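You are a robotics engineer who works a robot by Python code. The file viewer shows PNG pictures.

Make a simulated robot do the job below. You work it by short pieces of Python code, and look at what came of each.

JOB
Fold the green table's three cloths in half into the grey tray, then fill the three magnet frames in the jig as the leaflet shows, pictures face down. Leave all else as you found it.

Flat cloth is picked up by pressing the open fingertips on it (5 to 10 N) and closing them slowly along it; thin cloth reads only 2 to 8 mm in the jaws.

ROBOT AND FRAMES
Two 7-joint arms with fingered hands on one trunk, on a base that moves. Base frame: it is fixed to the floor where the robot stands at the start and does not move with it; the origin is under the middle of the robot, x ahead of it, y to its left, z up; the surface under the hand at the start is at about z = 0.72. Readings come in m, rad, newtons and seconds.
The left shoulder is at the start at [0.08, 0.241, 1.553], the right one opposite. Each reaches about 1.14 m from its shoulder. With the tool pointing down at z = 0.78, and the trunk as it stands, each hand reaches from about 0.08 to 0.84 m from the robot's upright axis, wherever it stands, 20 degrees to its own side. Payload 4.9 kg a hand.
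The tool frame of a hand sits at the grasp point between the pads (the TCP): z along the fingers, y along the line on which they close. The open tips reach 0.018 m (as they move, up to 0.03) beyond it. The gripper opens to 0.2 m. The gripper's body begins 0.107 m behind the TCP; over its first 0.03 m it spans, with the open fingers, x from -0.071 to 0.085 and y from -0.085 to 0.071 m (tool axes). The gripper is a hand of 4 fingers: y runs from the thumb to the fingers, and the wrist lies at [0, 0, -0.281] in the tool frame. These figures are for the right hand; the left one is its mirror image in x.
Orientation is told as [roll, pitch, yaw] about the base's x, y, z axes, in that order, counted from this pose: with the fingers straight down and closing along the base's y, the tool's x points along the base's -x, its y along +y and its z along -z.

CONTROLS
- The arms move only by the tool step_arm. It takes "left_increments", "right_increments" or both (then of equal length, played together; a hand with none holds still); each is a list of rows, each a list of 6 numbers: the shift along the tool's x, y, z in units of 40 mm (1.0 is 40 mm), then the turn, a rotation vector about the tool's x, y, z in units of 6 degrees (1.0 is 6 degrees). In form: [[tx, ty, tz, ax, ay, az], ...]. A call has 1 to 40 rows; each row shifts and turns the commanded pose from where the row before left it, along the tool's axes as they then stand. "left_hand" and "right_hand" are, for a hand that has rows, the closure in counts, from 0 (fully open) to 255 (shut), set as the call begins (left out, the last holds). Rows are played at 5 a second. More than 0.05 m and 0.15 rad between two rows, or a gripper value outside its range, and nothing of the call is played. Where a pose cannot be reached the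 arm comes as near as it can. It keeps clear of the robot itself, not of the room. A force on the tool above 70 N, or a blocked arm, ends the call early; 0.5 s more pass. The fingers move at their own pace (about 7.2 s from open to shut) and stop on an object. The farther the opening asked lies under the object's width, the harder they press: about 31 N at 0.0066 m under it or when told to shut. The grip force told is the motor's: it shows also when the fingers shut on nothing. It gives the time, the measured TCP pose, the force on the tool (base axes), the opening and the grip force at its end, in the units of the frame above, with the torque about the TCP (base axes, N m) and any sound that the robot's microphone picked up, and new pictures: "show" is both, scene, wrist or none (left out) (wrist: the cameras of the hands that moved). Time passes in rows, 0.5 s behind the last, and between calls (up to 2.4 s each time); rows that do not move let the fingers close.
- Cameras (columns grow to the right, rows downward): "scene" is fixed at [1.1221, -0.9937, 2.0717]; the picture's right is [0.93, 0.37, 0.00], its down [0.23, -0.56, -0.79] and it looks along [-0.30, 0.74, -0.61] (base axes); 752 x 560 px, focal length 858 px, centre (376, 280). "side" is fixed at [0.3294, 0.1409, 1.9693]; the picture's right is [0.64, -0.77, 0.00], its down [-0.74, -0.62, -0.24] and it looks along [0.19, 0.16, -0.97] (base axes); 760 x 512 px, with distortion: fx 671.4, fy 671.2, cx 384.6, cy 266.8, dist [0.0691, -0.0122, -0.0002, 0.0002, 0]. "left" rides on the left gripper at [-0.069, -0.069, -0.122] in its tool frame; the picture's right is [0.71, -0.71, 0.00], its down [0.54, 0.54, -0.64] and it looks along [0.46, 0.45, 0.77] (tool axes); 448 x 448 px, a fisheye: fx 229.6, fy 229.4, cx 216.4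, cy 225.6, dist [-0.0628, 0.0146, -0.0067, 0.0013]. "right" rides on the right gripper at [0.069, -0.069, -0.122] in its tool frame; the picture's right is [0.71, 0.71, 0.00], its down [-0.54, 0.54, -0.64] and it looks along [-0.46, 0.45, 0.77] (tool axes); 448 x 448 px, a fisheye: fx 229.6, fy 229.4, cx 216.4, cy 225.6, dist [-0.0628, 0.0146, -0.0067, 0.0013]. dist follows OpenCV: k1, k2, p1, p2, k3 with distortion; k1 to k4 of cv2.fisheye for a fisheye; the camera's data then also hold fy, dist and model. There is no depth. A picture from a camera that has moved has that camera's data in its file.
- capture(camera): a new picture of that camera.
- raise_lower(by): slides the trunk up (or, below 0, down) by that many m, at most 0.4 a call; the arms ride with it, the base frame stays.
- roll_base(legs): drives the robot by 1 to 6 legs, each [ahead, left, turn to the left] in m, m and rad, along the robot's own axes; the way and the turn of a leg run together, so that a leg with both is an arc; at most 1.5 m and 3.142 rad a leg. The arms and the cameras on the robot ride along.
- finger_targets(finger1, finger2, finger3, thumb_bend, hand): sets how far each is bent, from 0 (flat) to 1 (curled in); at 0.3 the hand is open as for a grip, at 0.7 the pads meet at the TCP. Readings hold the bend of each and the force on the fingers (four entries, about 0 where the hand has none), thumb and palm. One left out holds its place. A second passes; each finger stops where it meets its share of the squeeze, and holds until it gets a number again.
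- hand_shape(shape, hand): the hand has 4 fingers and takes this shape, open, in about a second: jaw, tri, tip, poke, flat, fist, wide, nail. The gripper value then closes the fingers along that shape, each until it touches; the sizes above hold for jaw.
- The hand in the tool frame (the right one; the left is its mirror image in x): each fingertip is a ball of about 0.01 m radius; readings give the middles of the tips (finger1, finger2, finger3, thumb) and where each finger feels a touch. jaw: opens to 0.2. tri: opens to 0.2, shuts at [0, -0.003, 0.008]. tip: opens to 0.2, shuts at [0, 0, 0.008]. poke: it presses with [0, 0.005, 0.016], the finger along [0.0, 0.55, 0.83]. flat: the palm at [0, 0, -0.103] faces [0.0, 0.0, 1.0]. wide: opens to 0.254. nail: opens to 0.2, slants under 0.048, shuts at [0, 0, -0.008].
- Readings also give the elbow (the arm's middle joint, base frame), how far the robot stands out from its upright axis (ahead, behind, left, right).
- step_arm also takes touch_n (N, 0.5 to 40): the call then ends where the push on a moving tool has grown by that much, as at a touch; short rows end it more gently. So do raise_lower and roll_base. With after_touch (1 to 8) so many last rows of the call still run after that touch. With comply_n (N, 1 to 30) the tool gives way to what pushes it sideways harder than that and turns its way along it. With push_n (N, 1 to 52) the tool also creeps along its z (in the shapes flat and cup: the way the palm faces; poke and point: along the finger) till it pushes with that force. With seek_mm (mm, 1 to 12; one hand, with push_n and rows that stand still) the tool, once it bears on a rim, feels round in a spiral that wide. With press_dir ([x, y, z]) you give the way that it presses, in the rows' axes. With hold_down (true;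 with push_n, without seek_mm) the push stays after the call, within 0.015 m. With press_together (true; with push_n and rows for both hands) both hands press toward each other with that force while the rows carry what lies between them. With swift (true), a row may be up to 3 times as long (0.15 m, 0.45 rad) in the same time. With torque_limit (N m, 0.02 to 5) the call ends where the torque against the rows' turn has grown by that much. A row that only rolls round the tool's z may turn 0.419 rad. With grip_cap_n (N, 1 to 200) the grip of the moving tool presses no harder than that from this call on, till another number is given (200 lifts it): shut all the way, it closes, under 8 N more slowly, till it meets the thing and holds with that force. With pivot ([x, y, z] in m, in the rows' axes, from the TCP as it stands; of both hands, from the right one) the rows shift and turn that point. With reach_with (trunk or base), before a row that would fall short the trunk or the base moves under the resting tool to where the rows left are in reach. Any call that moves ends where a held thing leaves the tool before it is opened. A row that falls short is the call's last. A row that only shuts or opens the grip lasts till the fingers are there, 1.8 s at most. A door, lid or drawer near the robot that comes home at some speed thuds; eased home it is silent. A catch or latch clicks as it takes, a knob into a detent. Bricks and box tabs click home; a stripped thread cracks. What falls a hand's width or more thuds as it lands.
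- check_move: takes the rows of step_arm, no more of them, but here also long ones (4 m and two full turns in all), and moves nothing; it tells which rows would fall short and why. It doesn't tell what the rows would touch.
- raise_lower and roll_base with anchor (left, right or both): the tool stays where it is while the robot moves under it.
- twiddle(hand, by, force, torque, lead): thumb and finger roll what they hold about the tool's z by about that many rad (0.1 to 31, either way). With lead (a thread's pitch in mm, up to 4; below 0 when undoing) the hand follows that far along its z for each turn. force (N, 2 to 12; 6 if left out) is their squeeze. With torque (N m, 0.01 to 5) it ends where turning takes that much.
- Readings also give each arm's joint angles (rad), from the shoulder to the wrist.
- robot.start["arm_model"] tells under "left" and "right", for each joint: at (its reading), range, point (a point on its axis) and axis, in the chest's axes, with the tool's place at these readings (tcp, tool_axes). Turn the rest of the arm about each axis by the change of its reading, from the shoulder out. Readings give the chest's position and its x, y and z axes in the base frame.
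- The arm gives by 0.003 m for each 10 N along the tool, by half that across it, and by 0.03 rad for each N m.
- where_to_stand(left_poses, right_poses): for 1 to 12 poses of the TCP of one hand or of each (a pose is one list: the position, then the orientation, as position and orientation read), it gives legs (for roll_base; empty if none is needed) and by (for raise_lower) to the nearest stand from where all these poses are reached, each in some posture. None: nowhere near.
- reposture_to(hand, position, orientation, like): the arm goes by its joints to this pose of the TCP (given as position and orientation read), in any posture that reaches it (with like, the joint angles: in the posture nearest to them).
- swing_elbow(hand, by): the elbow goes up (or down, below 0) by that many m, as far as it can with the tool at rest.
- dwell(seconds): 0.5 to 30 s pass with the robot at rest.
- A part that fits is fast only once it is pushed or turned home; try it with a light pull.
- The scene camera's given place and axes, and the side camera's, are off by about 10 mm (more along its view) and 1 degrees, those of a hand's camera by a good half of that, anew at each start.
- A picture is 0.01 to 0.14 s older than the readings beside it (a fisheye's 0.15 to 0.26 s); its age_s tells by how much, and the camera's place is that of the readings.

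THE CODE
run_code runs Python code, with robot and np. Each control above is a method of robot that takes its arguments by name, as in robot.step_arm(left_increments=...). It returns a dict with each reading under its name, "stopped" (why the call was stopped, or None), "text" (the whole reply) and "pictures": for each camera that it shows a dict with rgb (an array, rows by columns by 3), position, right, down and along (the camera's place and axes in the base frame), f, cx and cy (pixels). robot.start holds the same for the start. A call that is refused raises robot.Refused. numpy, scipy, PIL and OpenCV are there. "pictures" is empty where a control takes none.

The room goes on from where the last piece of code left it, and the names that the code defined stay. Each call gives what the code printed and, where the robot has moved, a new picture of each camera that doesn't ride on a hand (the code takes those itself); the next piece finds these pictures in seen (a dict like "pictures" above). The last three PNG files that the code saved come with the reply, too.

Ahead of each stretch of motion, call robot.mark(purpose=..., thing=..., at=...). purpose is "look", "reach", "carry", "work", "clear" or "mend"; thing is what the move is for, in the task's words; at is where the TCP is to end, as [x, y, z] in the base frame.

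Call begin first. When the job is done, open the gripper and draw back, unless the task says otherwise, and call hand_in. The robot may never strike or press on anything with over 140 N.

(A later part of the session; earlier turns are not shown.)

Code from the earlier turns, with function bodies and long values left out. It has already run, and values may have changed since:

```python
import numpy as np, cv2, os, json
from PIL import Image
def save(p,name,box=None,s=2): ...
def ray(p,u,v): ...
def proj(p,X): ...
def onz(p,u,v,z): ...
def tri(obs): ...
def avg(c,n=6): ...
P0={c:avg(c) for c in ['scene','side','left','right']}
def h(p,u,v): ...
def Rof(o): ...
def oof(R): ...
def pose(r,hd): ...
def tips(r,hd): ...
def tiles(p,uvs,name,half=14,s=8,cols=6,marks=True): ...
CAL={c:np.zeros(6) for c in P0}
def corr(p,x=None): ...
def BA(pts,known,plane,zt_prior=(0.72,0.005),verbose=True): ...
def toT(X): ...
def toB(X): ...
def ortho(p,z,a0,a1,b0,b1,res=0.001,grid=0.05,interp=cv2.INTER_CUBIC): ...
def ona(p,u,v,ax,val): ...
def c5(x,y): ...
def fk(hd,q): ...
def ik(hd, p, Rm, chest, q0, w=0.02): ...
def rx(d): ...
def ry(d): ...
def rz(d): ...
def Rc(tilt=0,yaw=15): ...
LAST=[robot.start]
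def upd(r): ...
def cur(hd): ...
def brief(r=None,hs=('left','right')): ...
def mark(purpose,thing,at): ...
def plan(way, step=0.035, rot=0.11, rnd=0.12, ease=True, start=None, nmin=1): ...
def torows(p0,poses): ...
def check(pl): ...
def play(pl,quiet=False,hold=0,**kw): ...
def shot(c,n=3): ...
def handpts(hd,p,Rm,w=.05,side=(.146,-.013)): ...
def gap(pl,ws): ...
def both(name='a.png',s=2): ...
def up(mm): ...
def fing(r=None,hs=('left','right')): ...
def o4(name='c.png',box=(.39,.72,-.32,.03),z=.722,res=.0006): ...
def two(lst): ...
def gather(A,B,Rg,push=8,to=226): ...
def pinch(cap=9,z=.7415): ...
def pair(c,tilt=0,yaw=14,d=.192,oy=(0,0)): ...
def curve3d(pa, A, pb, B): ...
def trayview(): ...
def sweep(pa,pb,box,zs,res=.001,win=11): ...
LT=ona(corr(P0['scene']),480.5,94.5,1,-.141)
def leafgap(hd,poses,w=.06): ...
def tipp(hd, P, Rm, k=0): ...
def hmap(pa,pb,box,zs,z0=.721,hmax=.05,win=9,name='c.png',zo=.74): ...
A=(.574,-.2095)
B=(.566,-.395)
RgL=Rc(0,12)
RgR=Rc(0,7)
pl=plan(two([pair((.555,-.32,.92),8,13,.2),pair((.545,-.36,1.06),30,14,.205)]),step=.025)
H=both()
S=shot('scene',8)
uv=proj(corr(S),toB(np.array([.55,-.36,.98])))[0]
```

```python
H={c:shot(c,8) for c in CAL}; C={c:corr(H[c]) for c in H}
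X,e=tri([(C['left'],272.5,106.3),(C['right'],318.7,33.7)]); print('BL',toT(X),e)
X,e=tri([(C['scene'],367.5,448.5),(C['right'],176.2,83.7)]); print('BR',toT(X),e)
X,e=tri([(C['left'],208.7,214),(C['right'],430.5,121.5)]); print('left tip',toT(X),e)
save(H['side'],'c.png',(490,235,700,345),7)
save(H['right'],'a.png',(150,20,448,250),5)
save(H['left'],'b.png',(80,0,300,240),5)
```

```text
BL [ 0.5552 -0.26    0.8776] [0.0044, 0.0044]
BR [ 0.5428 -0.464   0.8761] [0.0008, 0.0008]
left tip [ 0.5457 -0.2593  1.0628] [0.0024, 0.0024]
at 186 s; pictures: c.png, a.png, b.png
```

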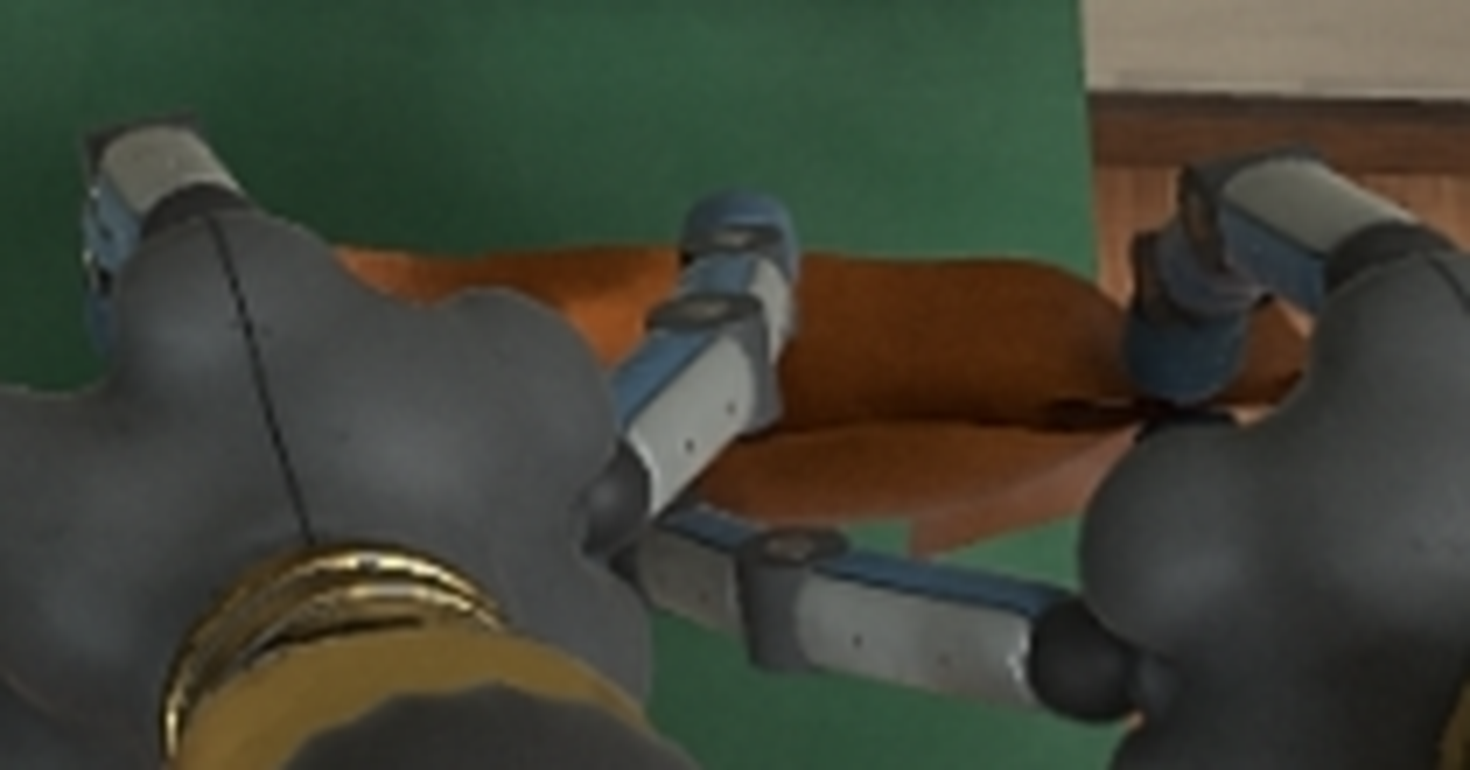

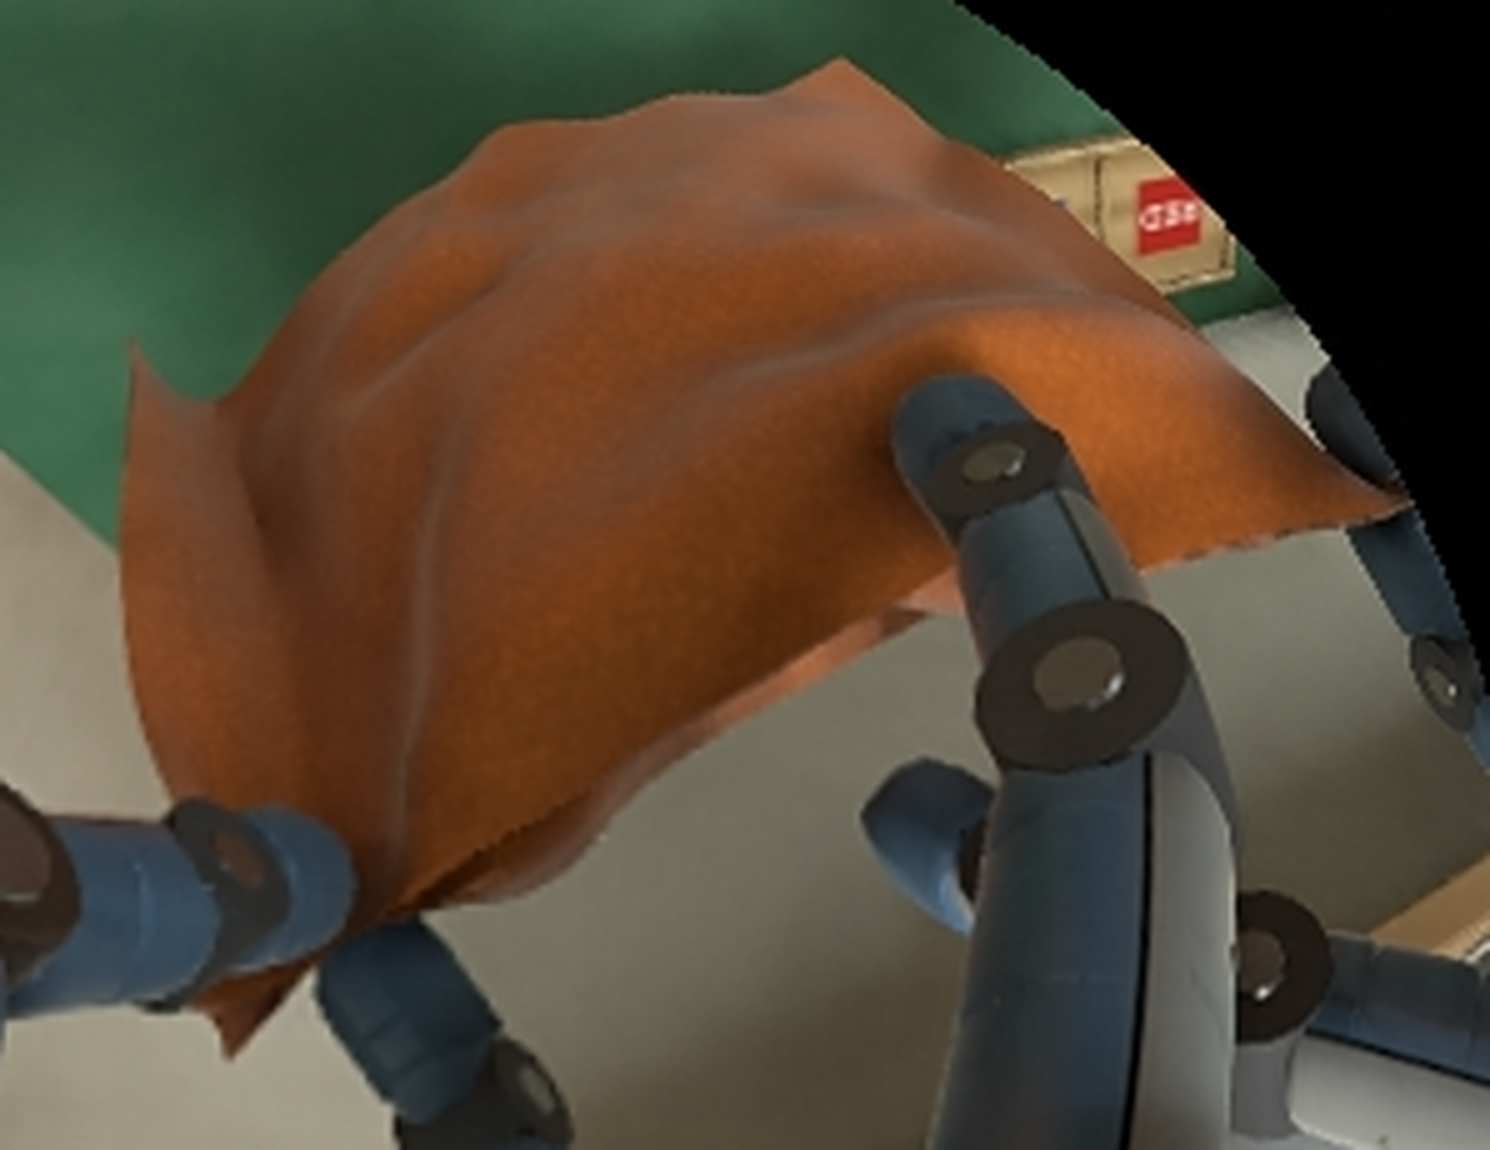

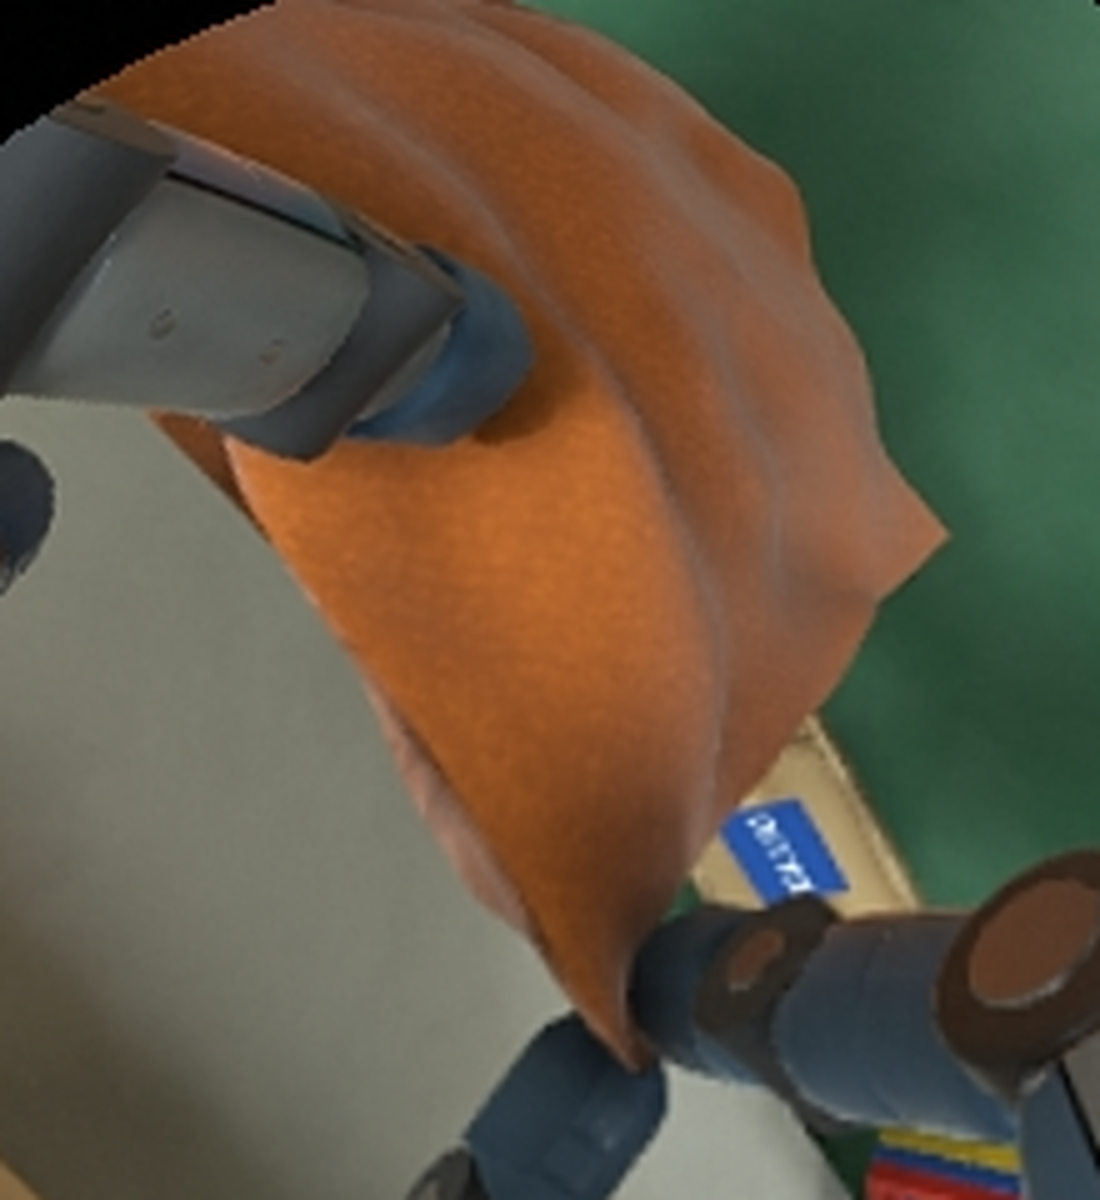

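```python
for u,v in [(430,885),(520,840),(600,790),(700,725),(800,655),(900,600),(955,570),(1150,570),(1280,530),(1400,505)]:
    print(ona(C['right'],u/5+150,v/5+20,0,.547).round(3))
print()
for u,v in [(635,1060),(560,980),(450,830),(370,680),(300,570),(235,450)]:
    print(ona(C['left'],u/5+80,v/5,0,.547).round(3))
print(LAST[0]['text'][-900:])
way=[pair((.55,-.385,1.25),38,14,.212),pair((.60,-.40,1.375),42,14,.216),pair((.83,-.40,1.365),44,14,.216),pair((.848,-.40,1.325),44,14,.216)]
pl=plan(two(way),step=.035)
check(pl); print(gap(pl,[0.])); print(leafgap('left',pl['left'][1],.0))
print([round(handpts('right',*p,w=0.,side=(.116,.006))[:,[0,3]].sum(1).max(),3) for p in pl['right'][1][-4:]])
```

```text
[ 0.547 -0.446  1.056]
[ 0.547 -0.432  1.056]
[ 0.547 -0.418  1.054]
[ 0.547 -0.401  1.051]
[ 0.547 -0.383  1.047]
[ 0.547 -0.365  1.046]
[ 0.547 -0.354  1.045]
[ 0.547 -0.323  1.057]
[ 0.547 -0.294  1.06 ]
[ 0.547 -0.261  1.064]

[ 0.547 -0.258  1.059]
[ 0.547 -0.274  1.061]
[ 0.547 -0.298  1.06 ]
[ 0.547 -0.318  1.056]
[ 0.547 -0.334  1.055]
[ 0.547 -0.351  1.052]
 -0.0309, 1.0603]
right_orientation: [0.508, -0.122, -0.696]
right_wrist_force: [-2.1, -0.4, -1.4]
right_ft_torque: [-0.19, -0.55, -0.21]
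right_width: 0.014
right_grip_force: 8.5
right_shape: tip
right_bend: [0.26, 0.71, 0.26, 0.68]
right_finger forces: [0.0, 0.0, 0.0, 0.0, 0.0, 0.0]
right_fingertips: [[0.1155, -0.0003, 0.0058], [0.0, 0.0097, 0.0037], [-0.1161, 0.0001, 0.0056], [0.0002, -0.0106, 0.005]]
right_joint angles: [1.401, 1.196, -1.911, 2.368, 0.62, -1.347, 0.808]
right_elbow: [0.604, -0.53, 1.307]
left joints allow a turn about the tool's z of: [3.665, -1.222]
right joints allow a turn about the tool's z of: [3.142, -4.887]
trunk travel left (down, up): [-0.502, 0.338]
robot x, y, heading: [0.0655, -0.1367, 0.651]
stands out: [0.62, 0.3, 0.34, 0.73]
chest position: [0.0724, -0.137, 1.4836]
chest axes: [[0.7945, 0.6073, -0.0024], [-0.6073, 0.7945, 0.0032], [0.0039, -0.001, 1.0]]
CHECK 19 every row is in reach
left fingertips at the last pose, as now bent (base frame): [[0.937, 0.213, 1.34], [0.855, 0.294, 1.329], [0.768, 0.367, 1.301], [0.848, 0.282, 1.314]]
right fingertips at the last pose, as now bent (base frame): [[0.901, 0.195, 1.301], [0.988, 0.124, 1.329], [1.069, 0.042, 1.341], [0.98, 0.111, 1.314]]
[0.024 0.024 0.024 0.025 0.025 0.025 0.026 0.026 0.026 0.027 0.027 0.027 0.027 0.027 0.027 0.027 0.027 0.027 0.027]
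[ 0.166  0.17   0.174  0.179  0.186  0.197  0.206  0.211  0.216  0.213  0.197  0.169  0.138  0.108  0.077  0.047  0.018 -0.003 -0.002]
[np.float64(0.833), np.float64(0.861), np.float64(0.88), np.float64(0.885)]
at 186 s; pictures: scene, side
```

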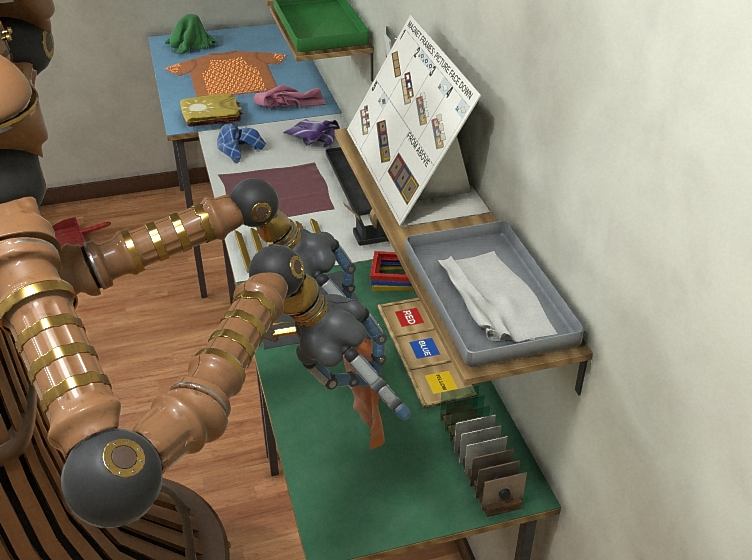

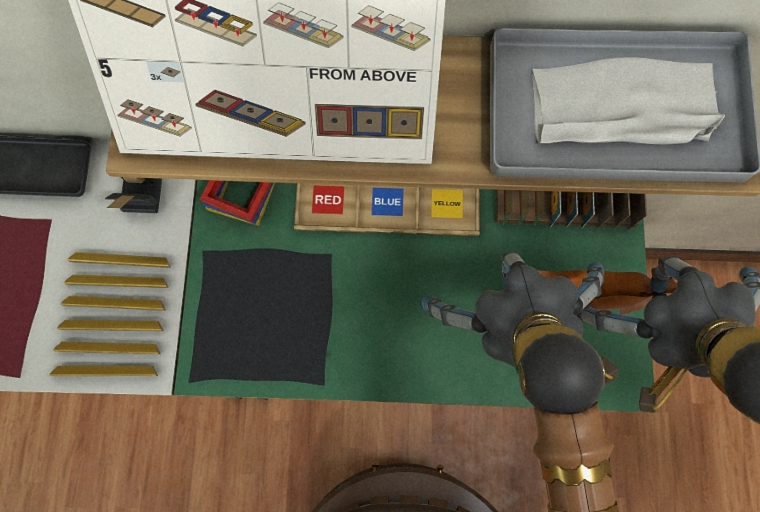

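```python
for u,v in [(132,340),(170,390),(215,402),(250,380),(330,275),(400,205),(450,175),(500,128),(600,118),(680,95),(770,95),(842,58)]:
    print(ona(C['right'],u/5+150,v/5+20,2,.877).round(3))
print()
for u,v in [(948,535),(880,440),(860,350),(810,270),(795,185),(720,120),(640,50),(520,5)]:
    print(ona(C['left'],u/5+80,v/5,2,.877).round(3))
im=ortho(P0['side'] if isinstance(P0,dict) and 'side' in P0 else P0,.723,.39,.72,-.58,.3,.001)
Image.fromarray(im).save('c.png')
```

```text
[ 0.549 -0.467  0.877]
[ 0.569 -0.469  0.877]
[ 0.581 -0.462  0.877]
[ 0.58  -0.451  0.877]
[ 0.563 -0.417  0.877]
[ 0.553 -0.392  0.877]
[ 0.551 -0.378  0.877]
[ 0.544 -0.361  0.877]
[ 0.552 -0.335  0.877]
[ 0.553 -0.312  0.877]
[ 0.562 -0.287  0.877]
[ 0.556 -0.261  0.877]

[ 0.555 -0.258  0.877]
[ 0.559 -0.288  0.877]
[ 0.552 -0.311  0.877]
[ 0.552 -0.335  0.877]
[ 0.543 -0.357  0.877]
[ 0.549 -0.381  0.877]
[ 0.554 -0.409  0.877]
[ 0.571 -0.441  0.877]
at 186 s; pictures: c.png
```

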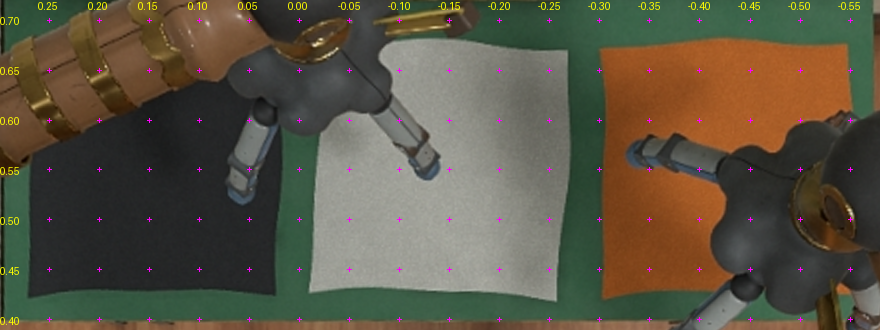

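```python
pl=plan(two([pair((.55,-.385,1.25),38,14,.209),pair((.60,-.40,1.37),42,14,.213)]),step=.03)
r=play(pl)
robot.dwell(seconds=.5)
H={c:shot(c,8) for c in CAL}; C={c:corr(H[c]) for c in H}
save(np.hstack([H['left']['rgb'][0:260,40:320],H['right']['rgb'][0:260,140:448]]),'a.png',s=3)
uv=proj(C['scene'],toB(np.array([.6,-.42,1.29])))[0]; print(uv)
save(H['scene'],'b.png',(int(uv[0]-90),int(uv[1]-90),int(uv[0]+90),int(uv[1]+90)),5)
```

```text
t 189.2 stopped: None
  left p [ 0.6    -0.2929  1.3704] z [ 0.668 -0.    -0.744] y [0.722 0.241 0.649] F [ 1.3 -0.4  0.1] w 0.0146 g 9.0 elb [ 0.07 -0.33  1.34] q [-1.59  1.19  1.01  2.01 -1.24 -1.5   0.04]
  right p [ 0.5995 -0.5065  1.3701] z [ 0.668 -0.001 -0.744] y [0.722 0.244 0.648] F [-1.3  2.2 -1. ] w 0.014 g 8.9 elb [ 0.17 -0.82  1.47] q [ 1.38  1.51 -1.25  2.4   1.14 -1.43  0.75]
  >> left joints allow a turn about the tool's z of: [3.316, -0.175]
  >> right joints allow a turn about the tool's z of: [2.618, -4.014]
[393.0434 243.3543]
at 190 s; pictures: scene, side, a.png, b.png
```

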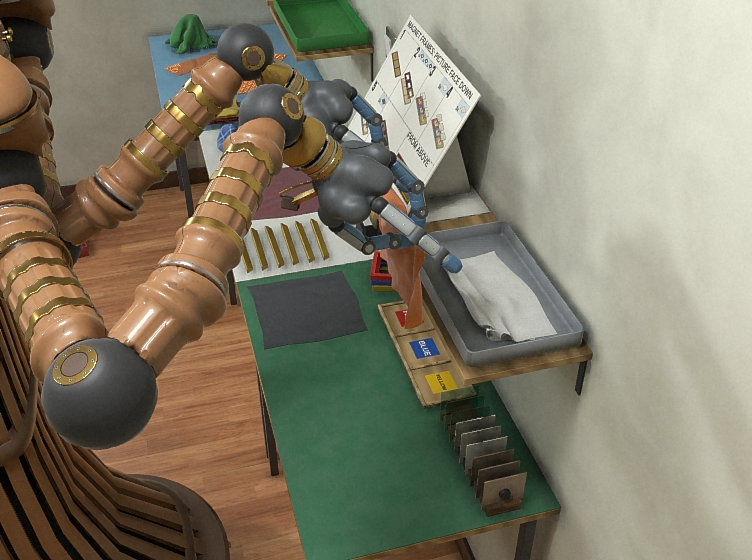

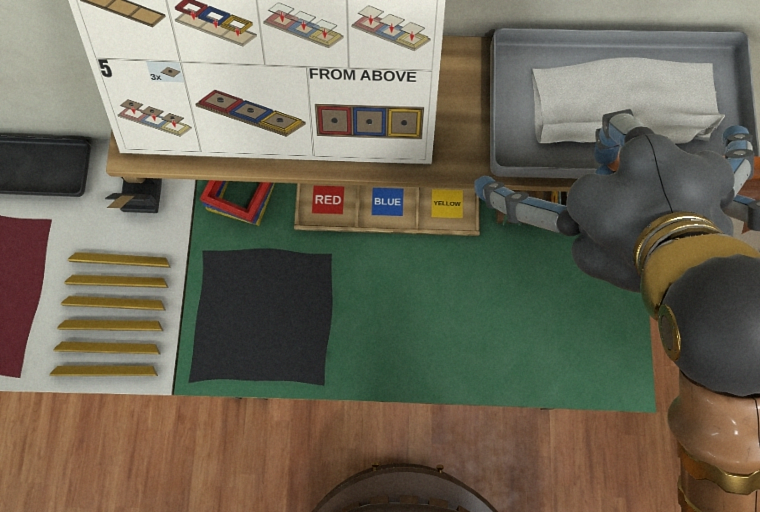

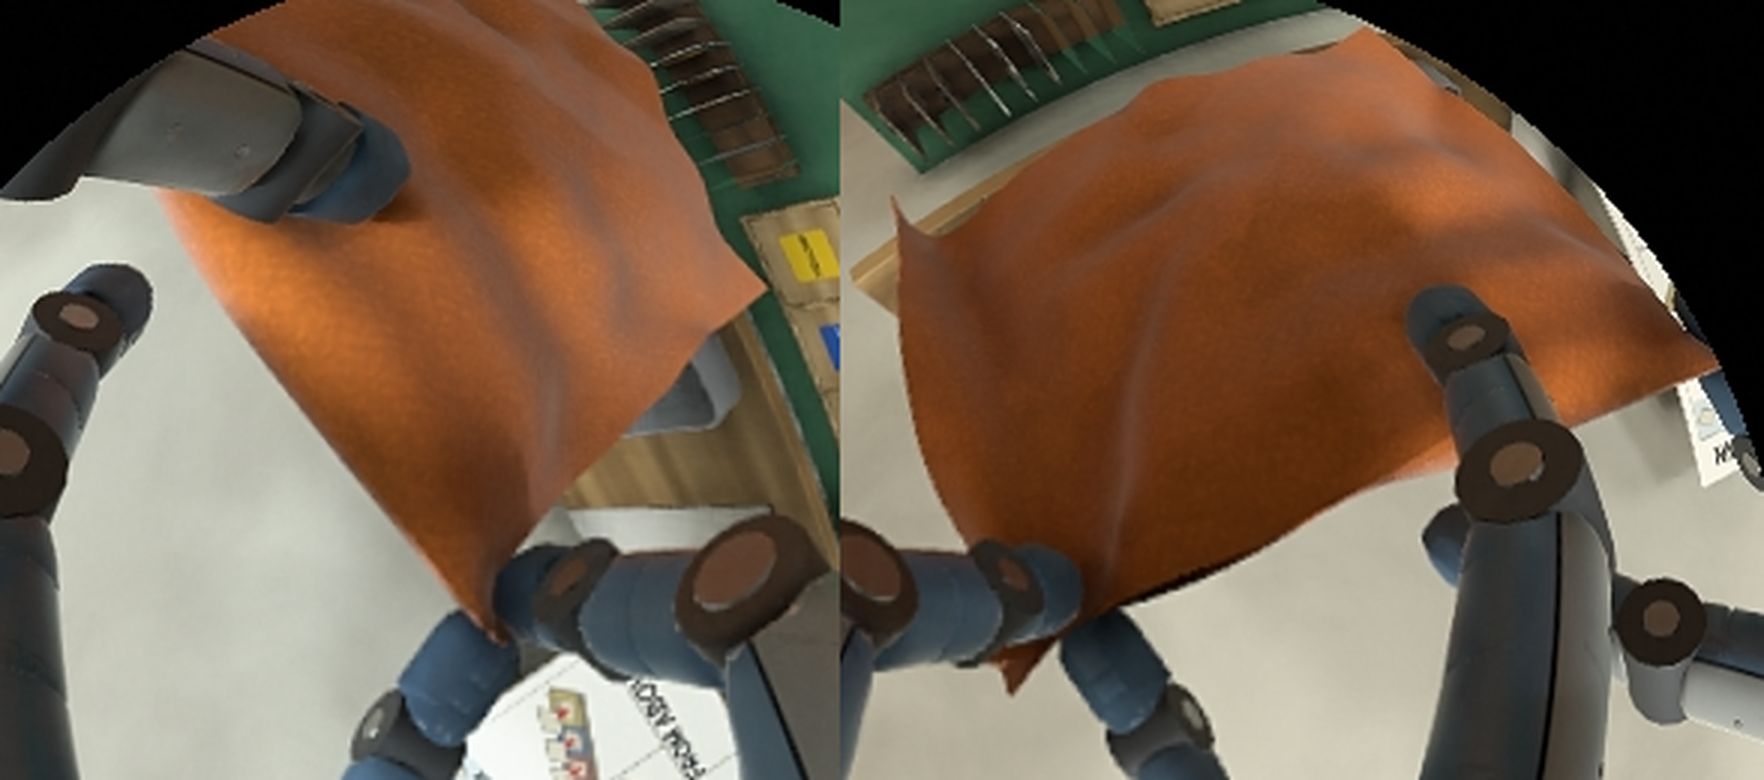

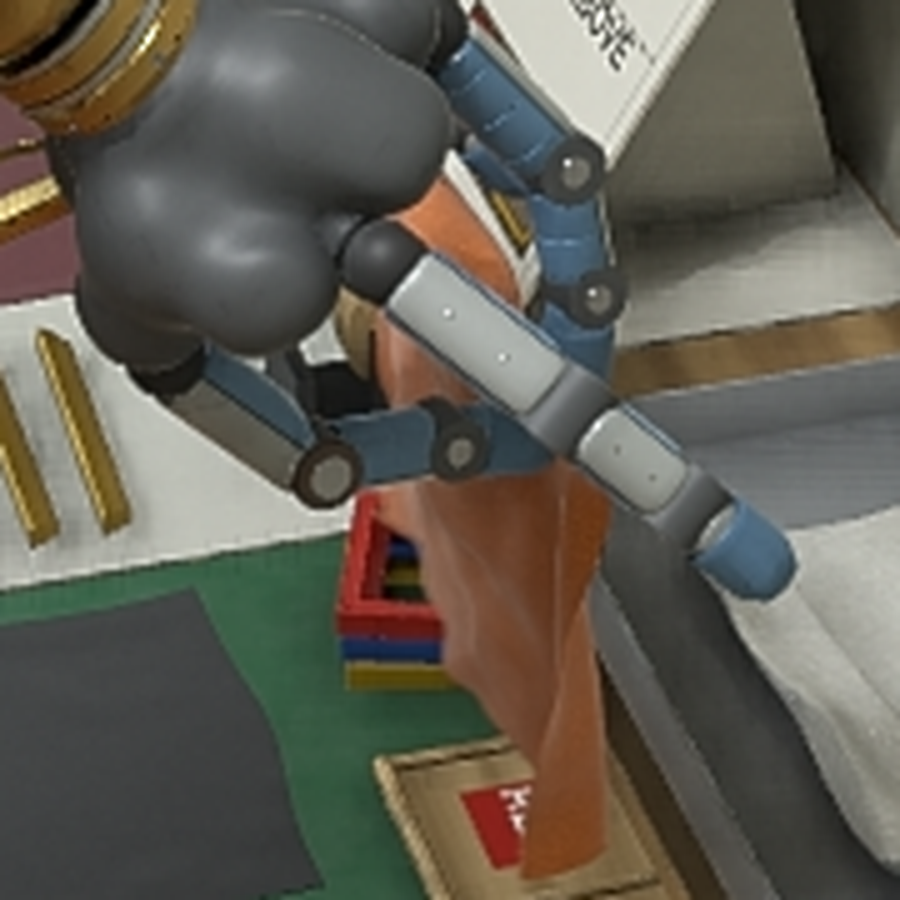

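```python
cr=lambda u,v:((u-840)/3+140-.33,v/3-.33); cl=lambda u,v:(u/3+40-.33,v/3-.33)
X,e=tri([(C['left'],*cl(767,288)),(C['right'],*cr(1368,27))]); print('BL',toT(X),e)
X,e=tri([(C['scene'],521/5+303-.4,878/5+153-.4),(C['right'],*cr(893,195))]); print('BR',toT(X),e)
for u,v in [(893,195),(910,225),(935,237),(965,220),(1040,160),(1120,112),(1150,85),(1230,68),(1310,57),(1368,27)]:
    print(ona(C['right'],*cr(u,v),2,1.185).round(3))
trayview()
```

```text
BL [ 0.612  -0.2983  1.1824] [0.0005, 0.0005]
BR [ 0.5957 -0.5087  1.1871] [0.0015, 0.0015]
[ 0.595 -0.509  1.185]
[ 0.614 -0.514  1.185]
[ 0.627 -0.51   1.185]
[ 0.628 -0.496  1.185]
[ 0.62  -0.457  1.185]
[ 0.615 -0.419  1.185]
[ 0.608 -0.403  1.185]
[ 0.614 -0.369  1.185]
[ 0.621 -0.332  1.185]
[ 0.611 -0.3    1.185]
at 190 s; pictures: c.png, b.png
```

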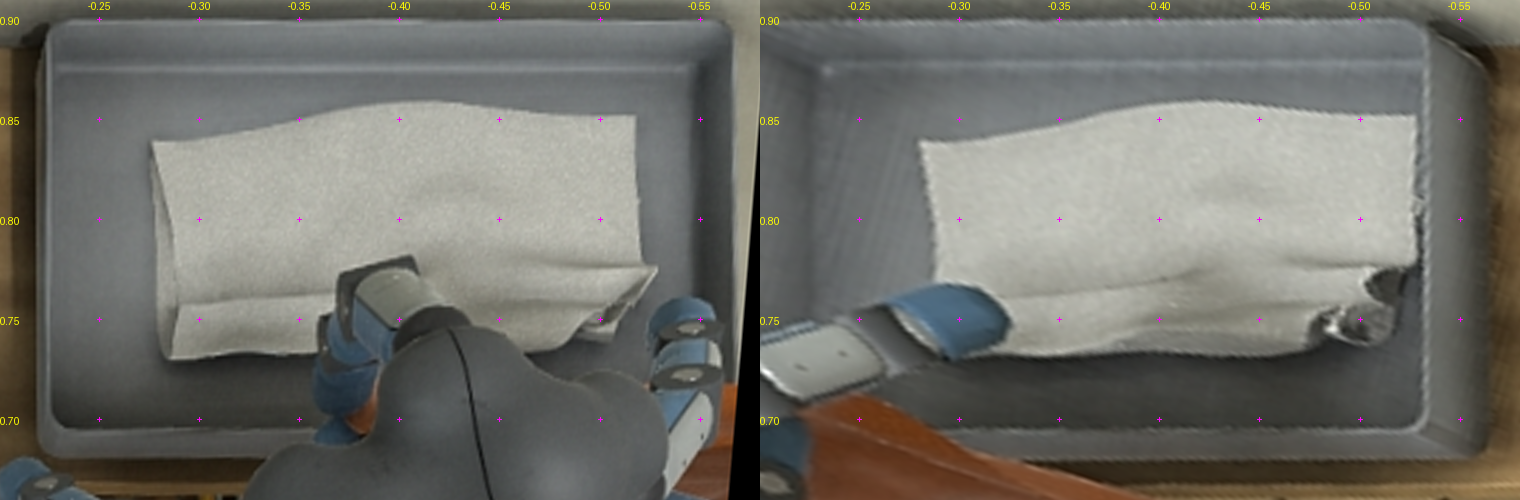

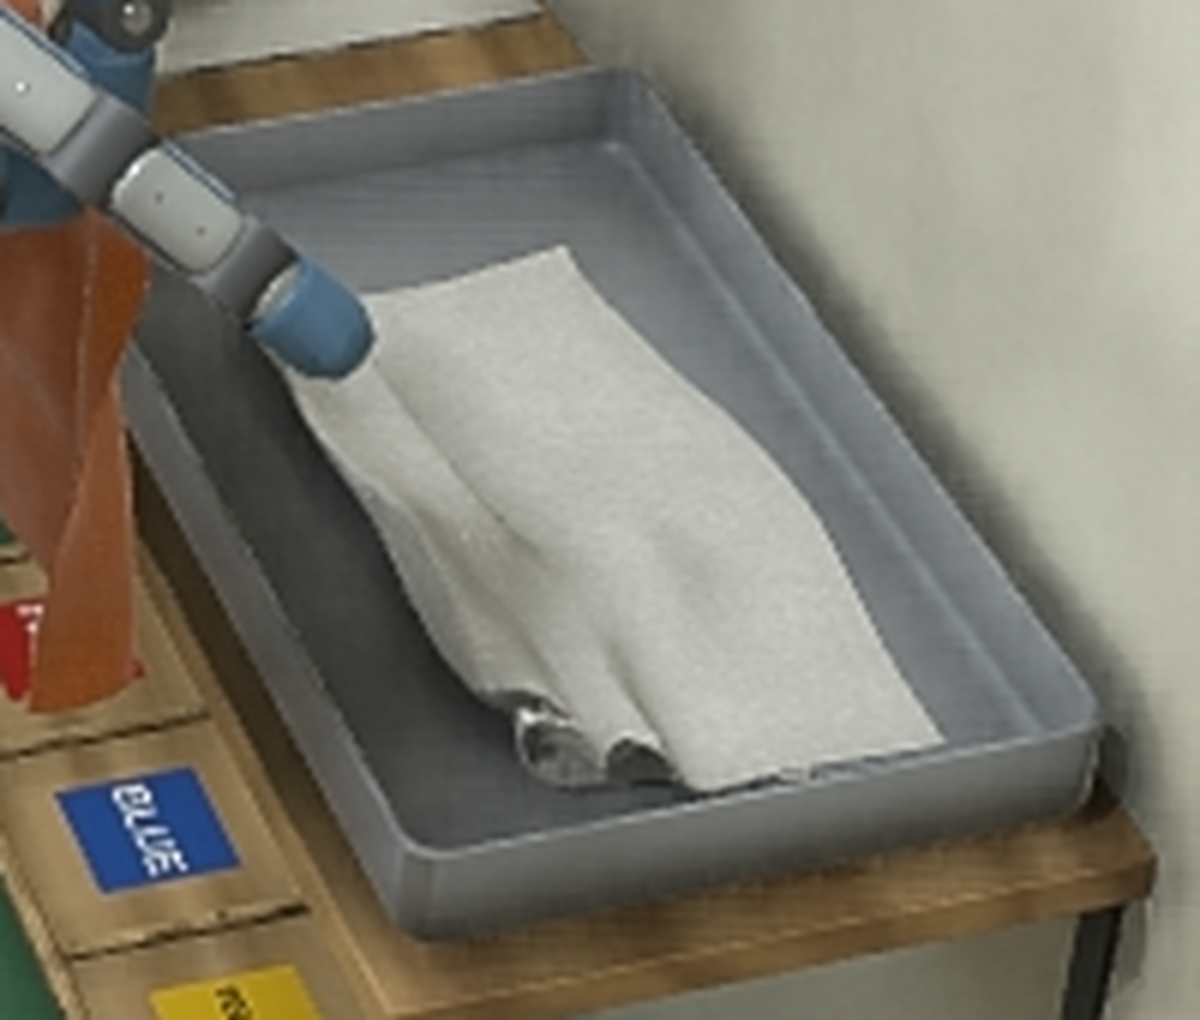

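```python
d=.213
way=[pair((.80,-.414,1.362),42,14,d),pair((.838,-.416,1.345),42,14,d),pair((.839,-.416,1.312),42,14,d),pair((.818,-.402,1.297),41,14,d),pair((.785,-.393,1.281),39,14,d)]
pl=plan(two(way),step=[.03,.016,.011,.008,.009],rnd=.08)
check(pl)
def leafgap2(poses,side=(.116,.006),w=0.):
    p0=np.array([.70,1.126]); dd=LT[[0,2]]-p0; Ln=np.linalg.norm(dd); dd/=Ln; out=[]
    for p,Rm in poses:
        A=handpts('left',p,Rm,w,side); q=A[:,[0,2]]-p0; t=np.clip(q@dd,0,Ln); e=np.linalg.norm(q-t[:,None]*dd,axis=1)
        out.append((np.hypot(e,np.maximum(0,-.141-A[:,1]))-A[:,3]).min())
    return np.array(out).round(3)
print(leafgap2(pl['left'][1]))
r=play(pl)
H=both(); S=shot('scene',8); save(S,'b.png',(400,190,600,380),6)
```

```text
CHECK 22 every row is in reach
left fingertips at the last pose, as now bent (base frame): [[0.885, 0.18, 1.294], [0.803, 0.261, 1.283], [0.714, 0.331, 1.258], [0.794, 0.248, 1.27]]
right fingertips at the last pose, as now bent (base frame): [[0.845, 0.163, 1.259], [0.933, 0.093, 1.284], [1.016, 0.011, 1.294], [0.924, 0.08, 1.271]]
[0.192 0.171 0.146 0.122 0.099 0.077 0.059 0.048 0.043 0.043 0.044 0.046 0.047 0.045 0.04  0.035 0.031 0.028 0.025 0.023 0.021 0.021]
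t 195.2 stopped: None
  left p [ 0.7852 -0.287   1.2806] z [ 0.63   0.001 -0.777] y [0.754 0.241 0.611] F [ 2.2 -0.9  0.6] w 0.0142 g 9.2 elb [ 0.22 -0.3   1.34] q [-1.25  1.21  1.11  1.57 -1.08 -1.32  0.11]
  right p [ 0.7854 -0.4996  1.2813] z [ 0.633  0.002 -0.774] y [0.751 0.238 0.616] F [-0.2  0.8 -0.6] w 0.014 g 8.8 elb [ 0.29 -0.76  1.43] q [ 1.08  1.44 -1.43  1.92  0.99 -1.27  0.61]
  >> left joints allow a turn about the tool's z of: [4.887, -2.967]
  >> right joints allow a turn about the tool's z of: [3.142, -3.665]
at 195 s; pictures: scene, side, a.png, b.png
```

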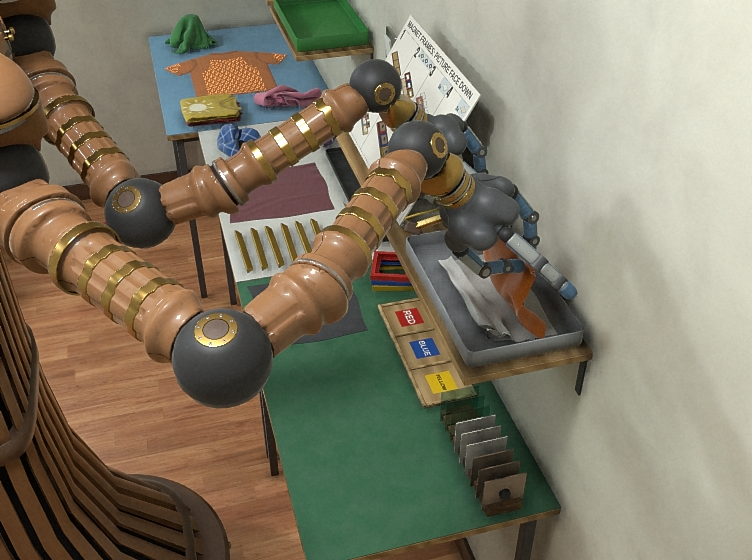

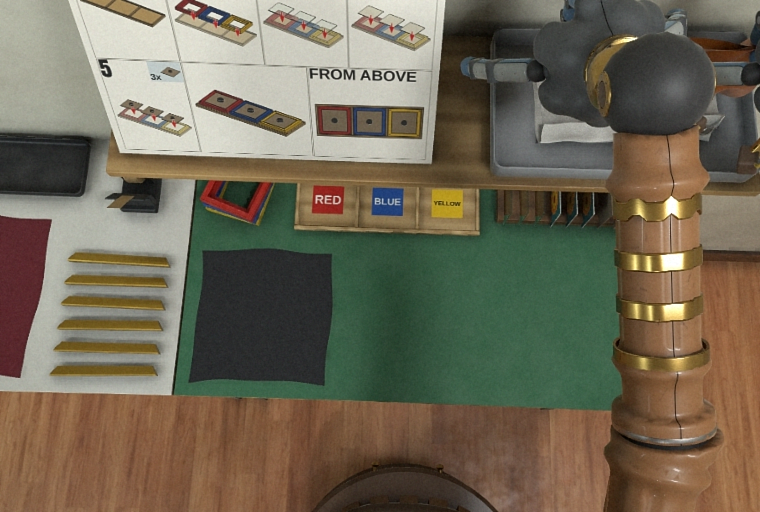

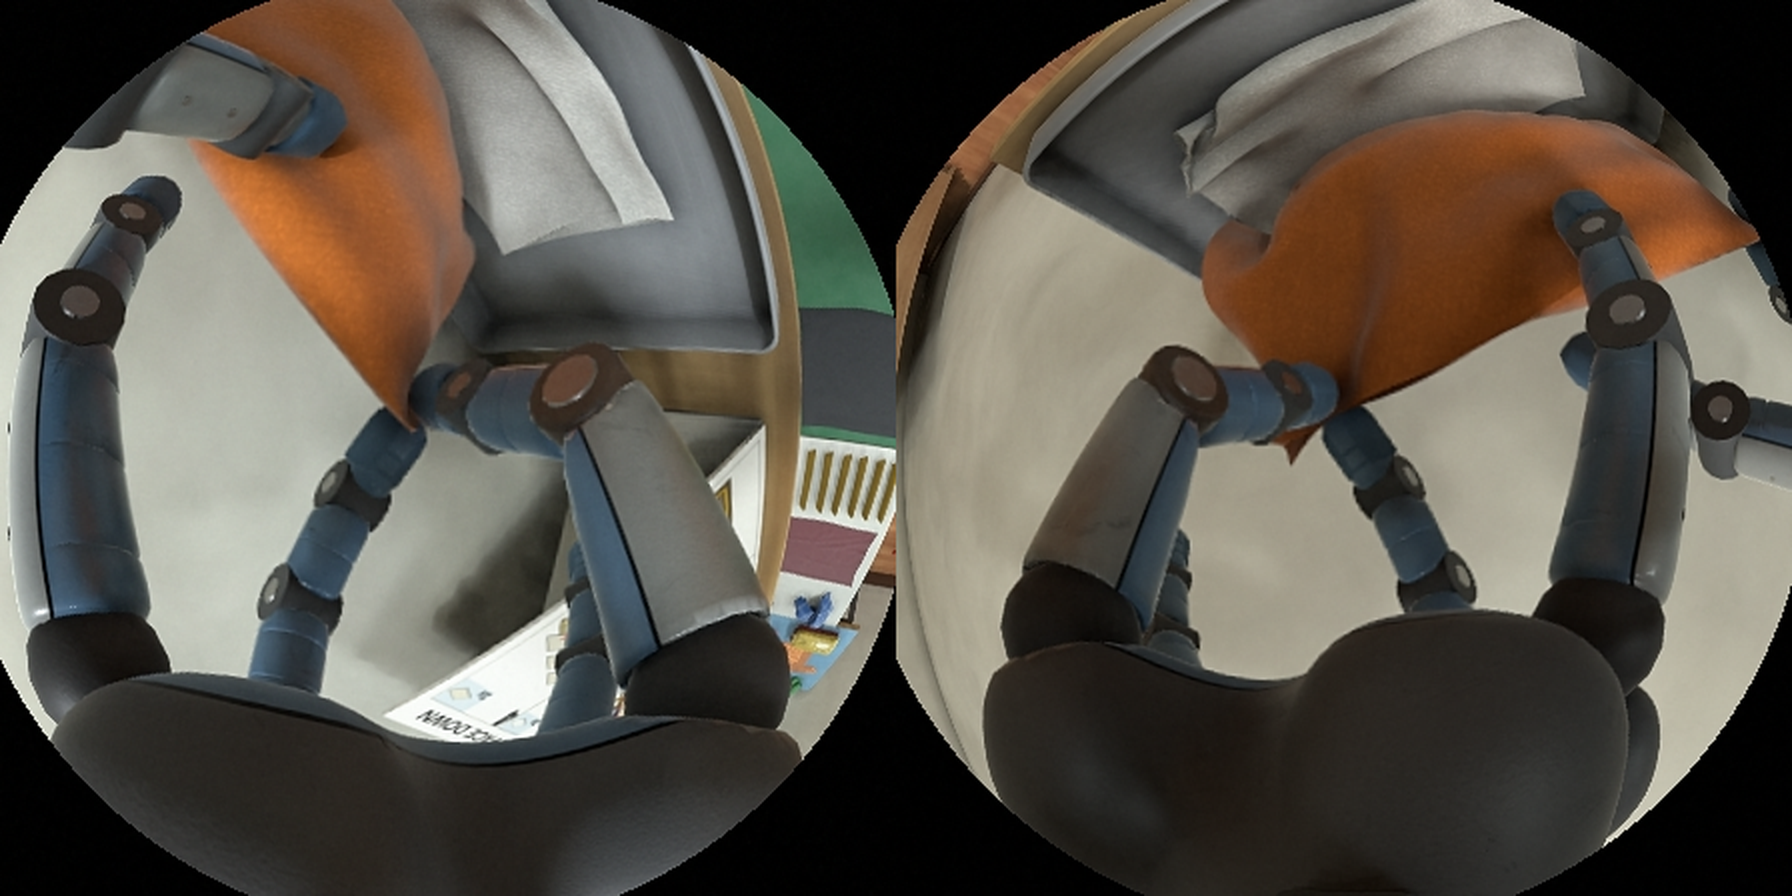

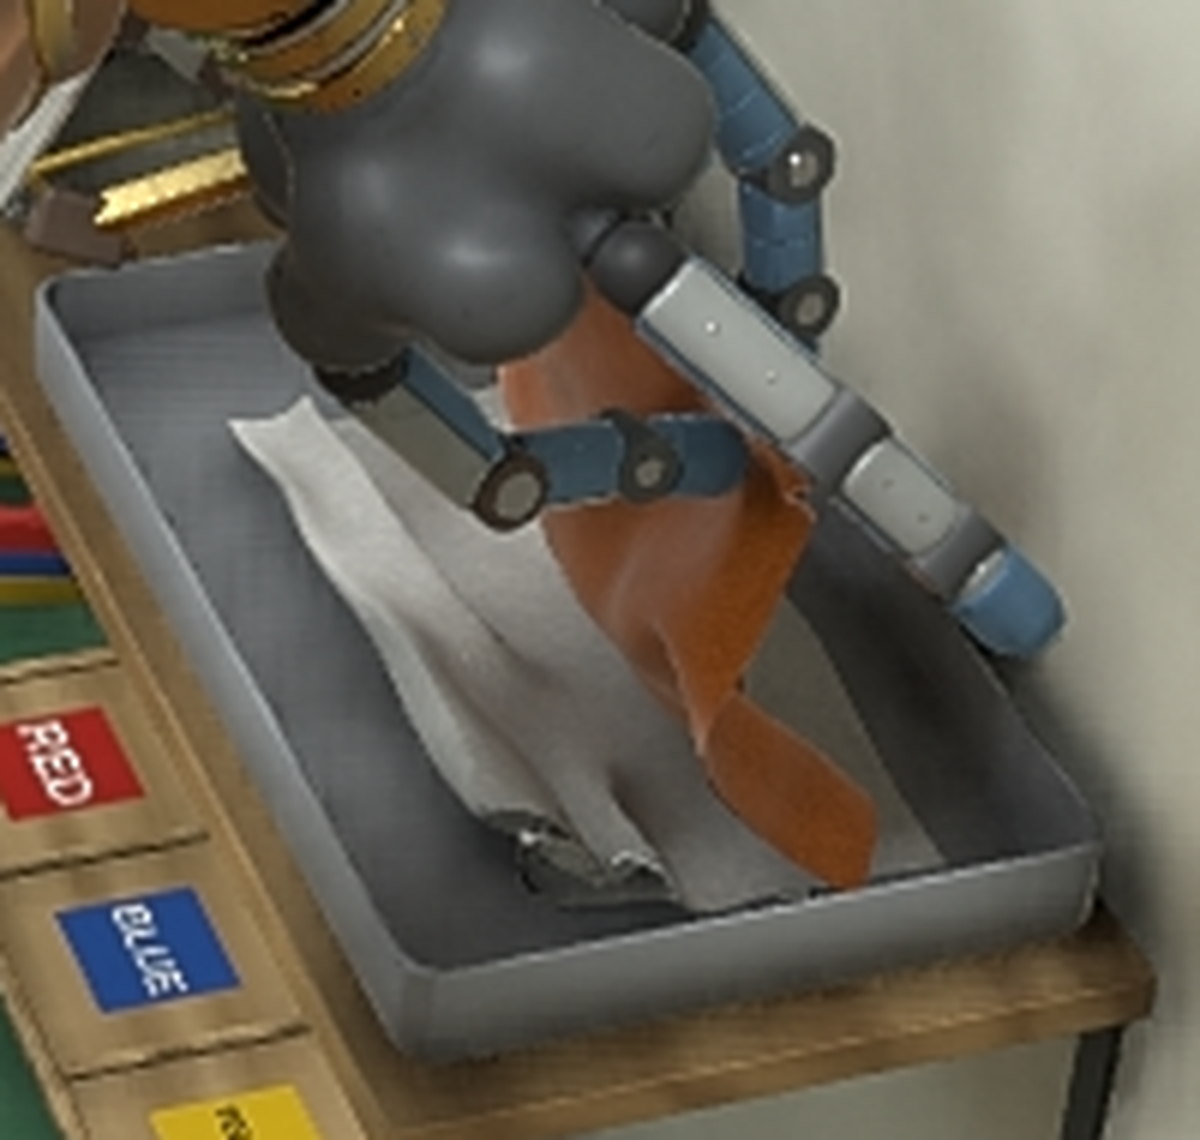

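```python
H={c:shot(c,8) for c in CAL}
ims=[ortho(H[c],1.131,.69,.90,-.58,-.22,.0005) for c in ('left','right','side','scene')]
Image.fromarray(np.vstack([np.hstack(ims[:2]),np.hstack(ims[2:])])).save('c.png')
save(H['scene'],'b.png',(480,250,570,350),11)
```

```text
at 195 s; pictures: c.png, b.png
```

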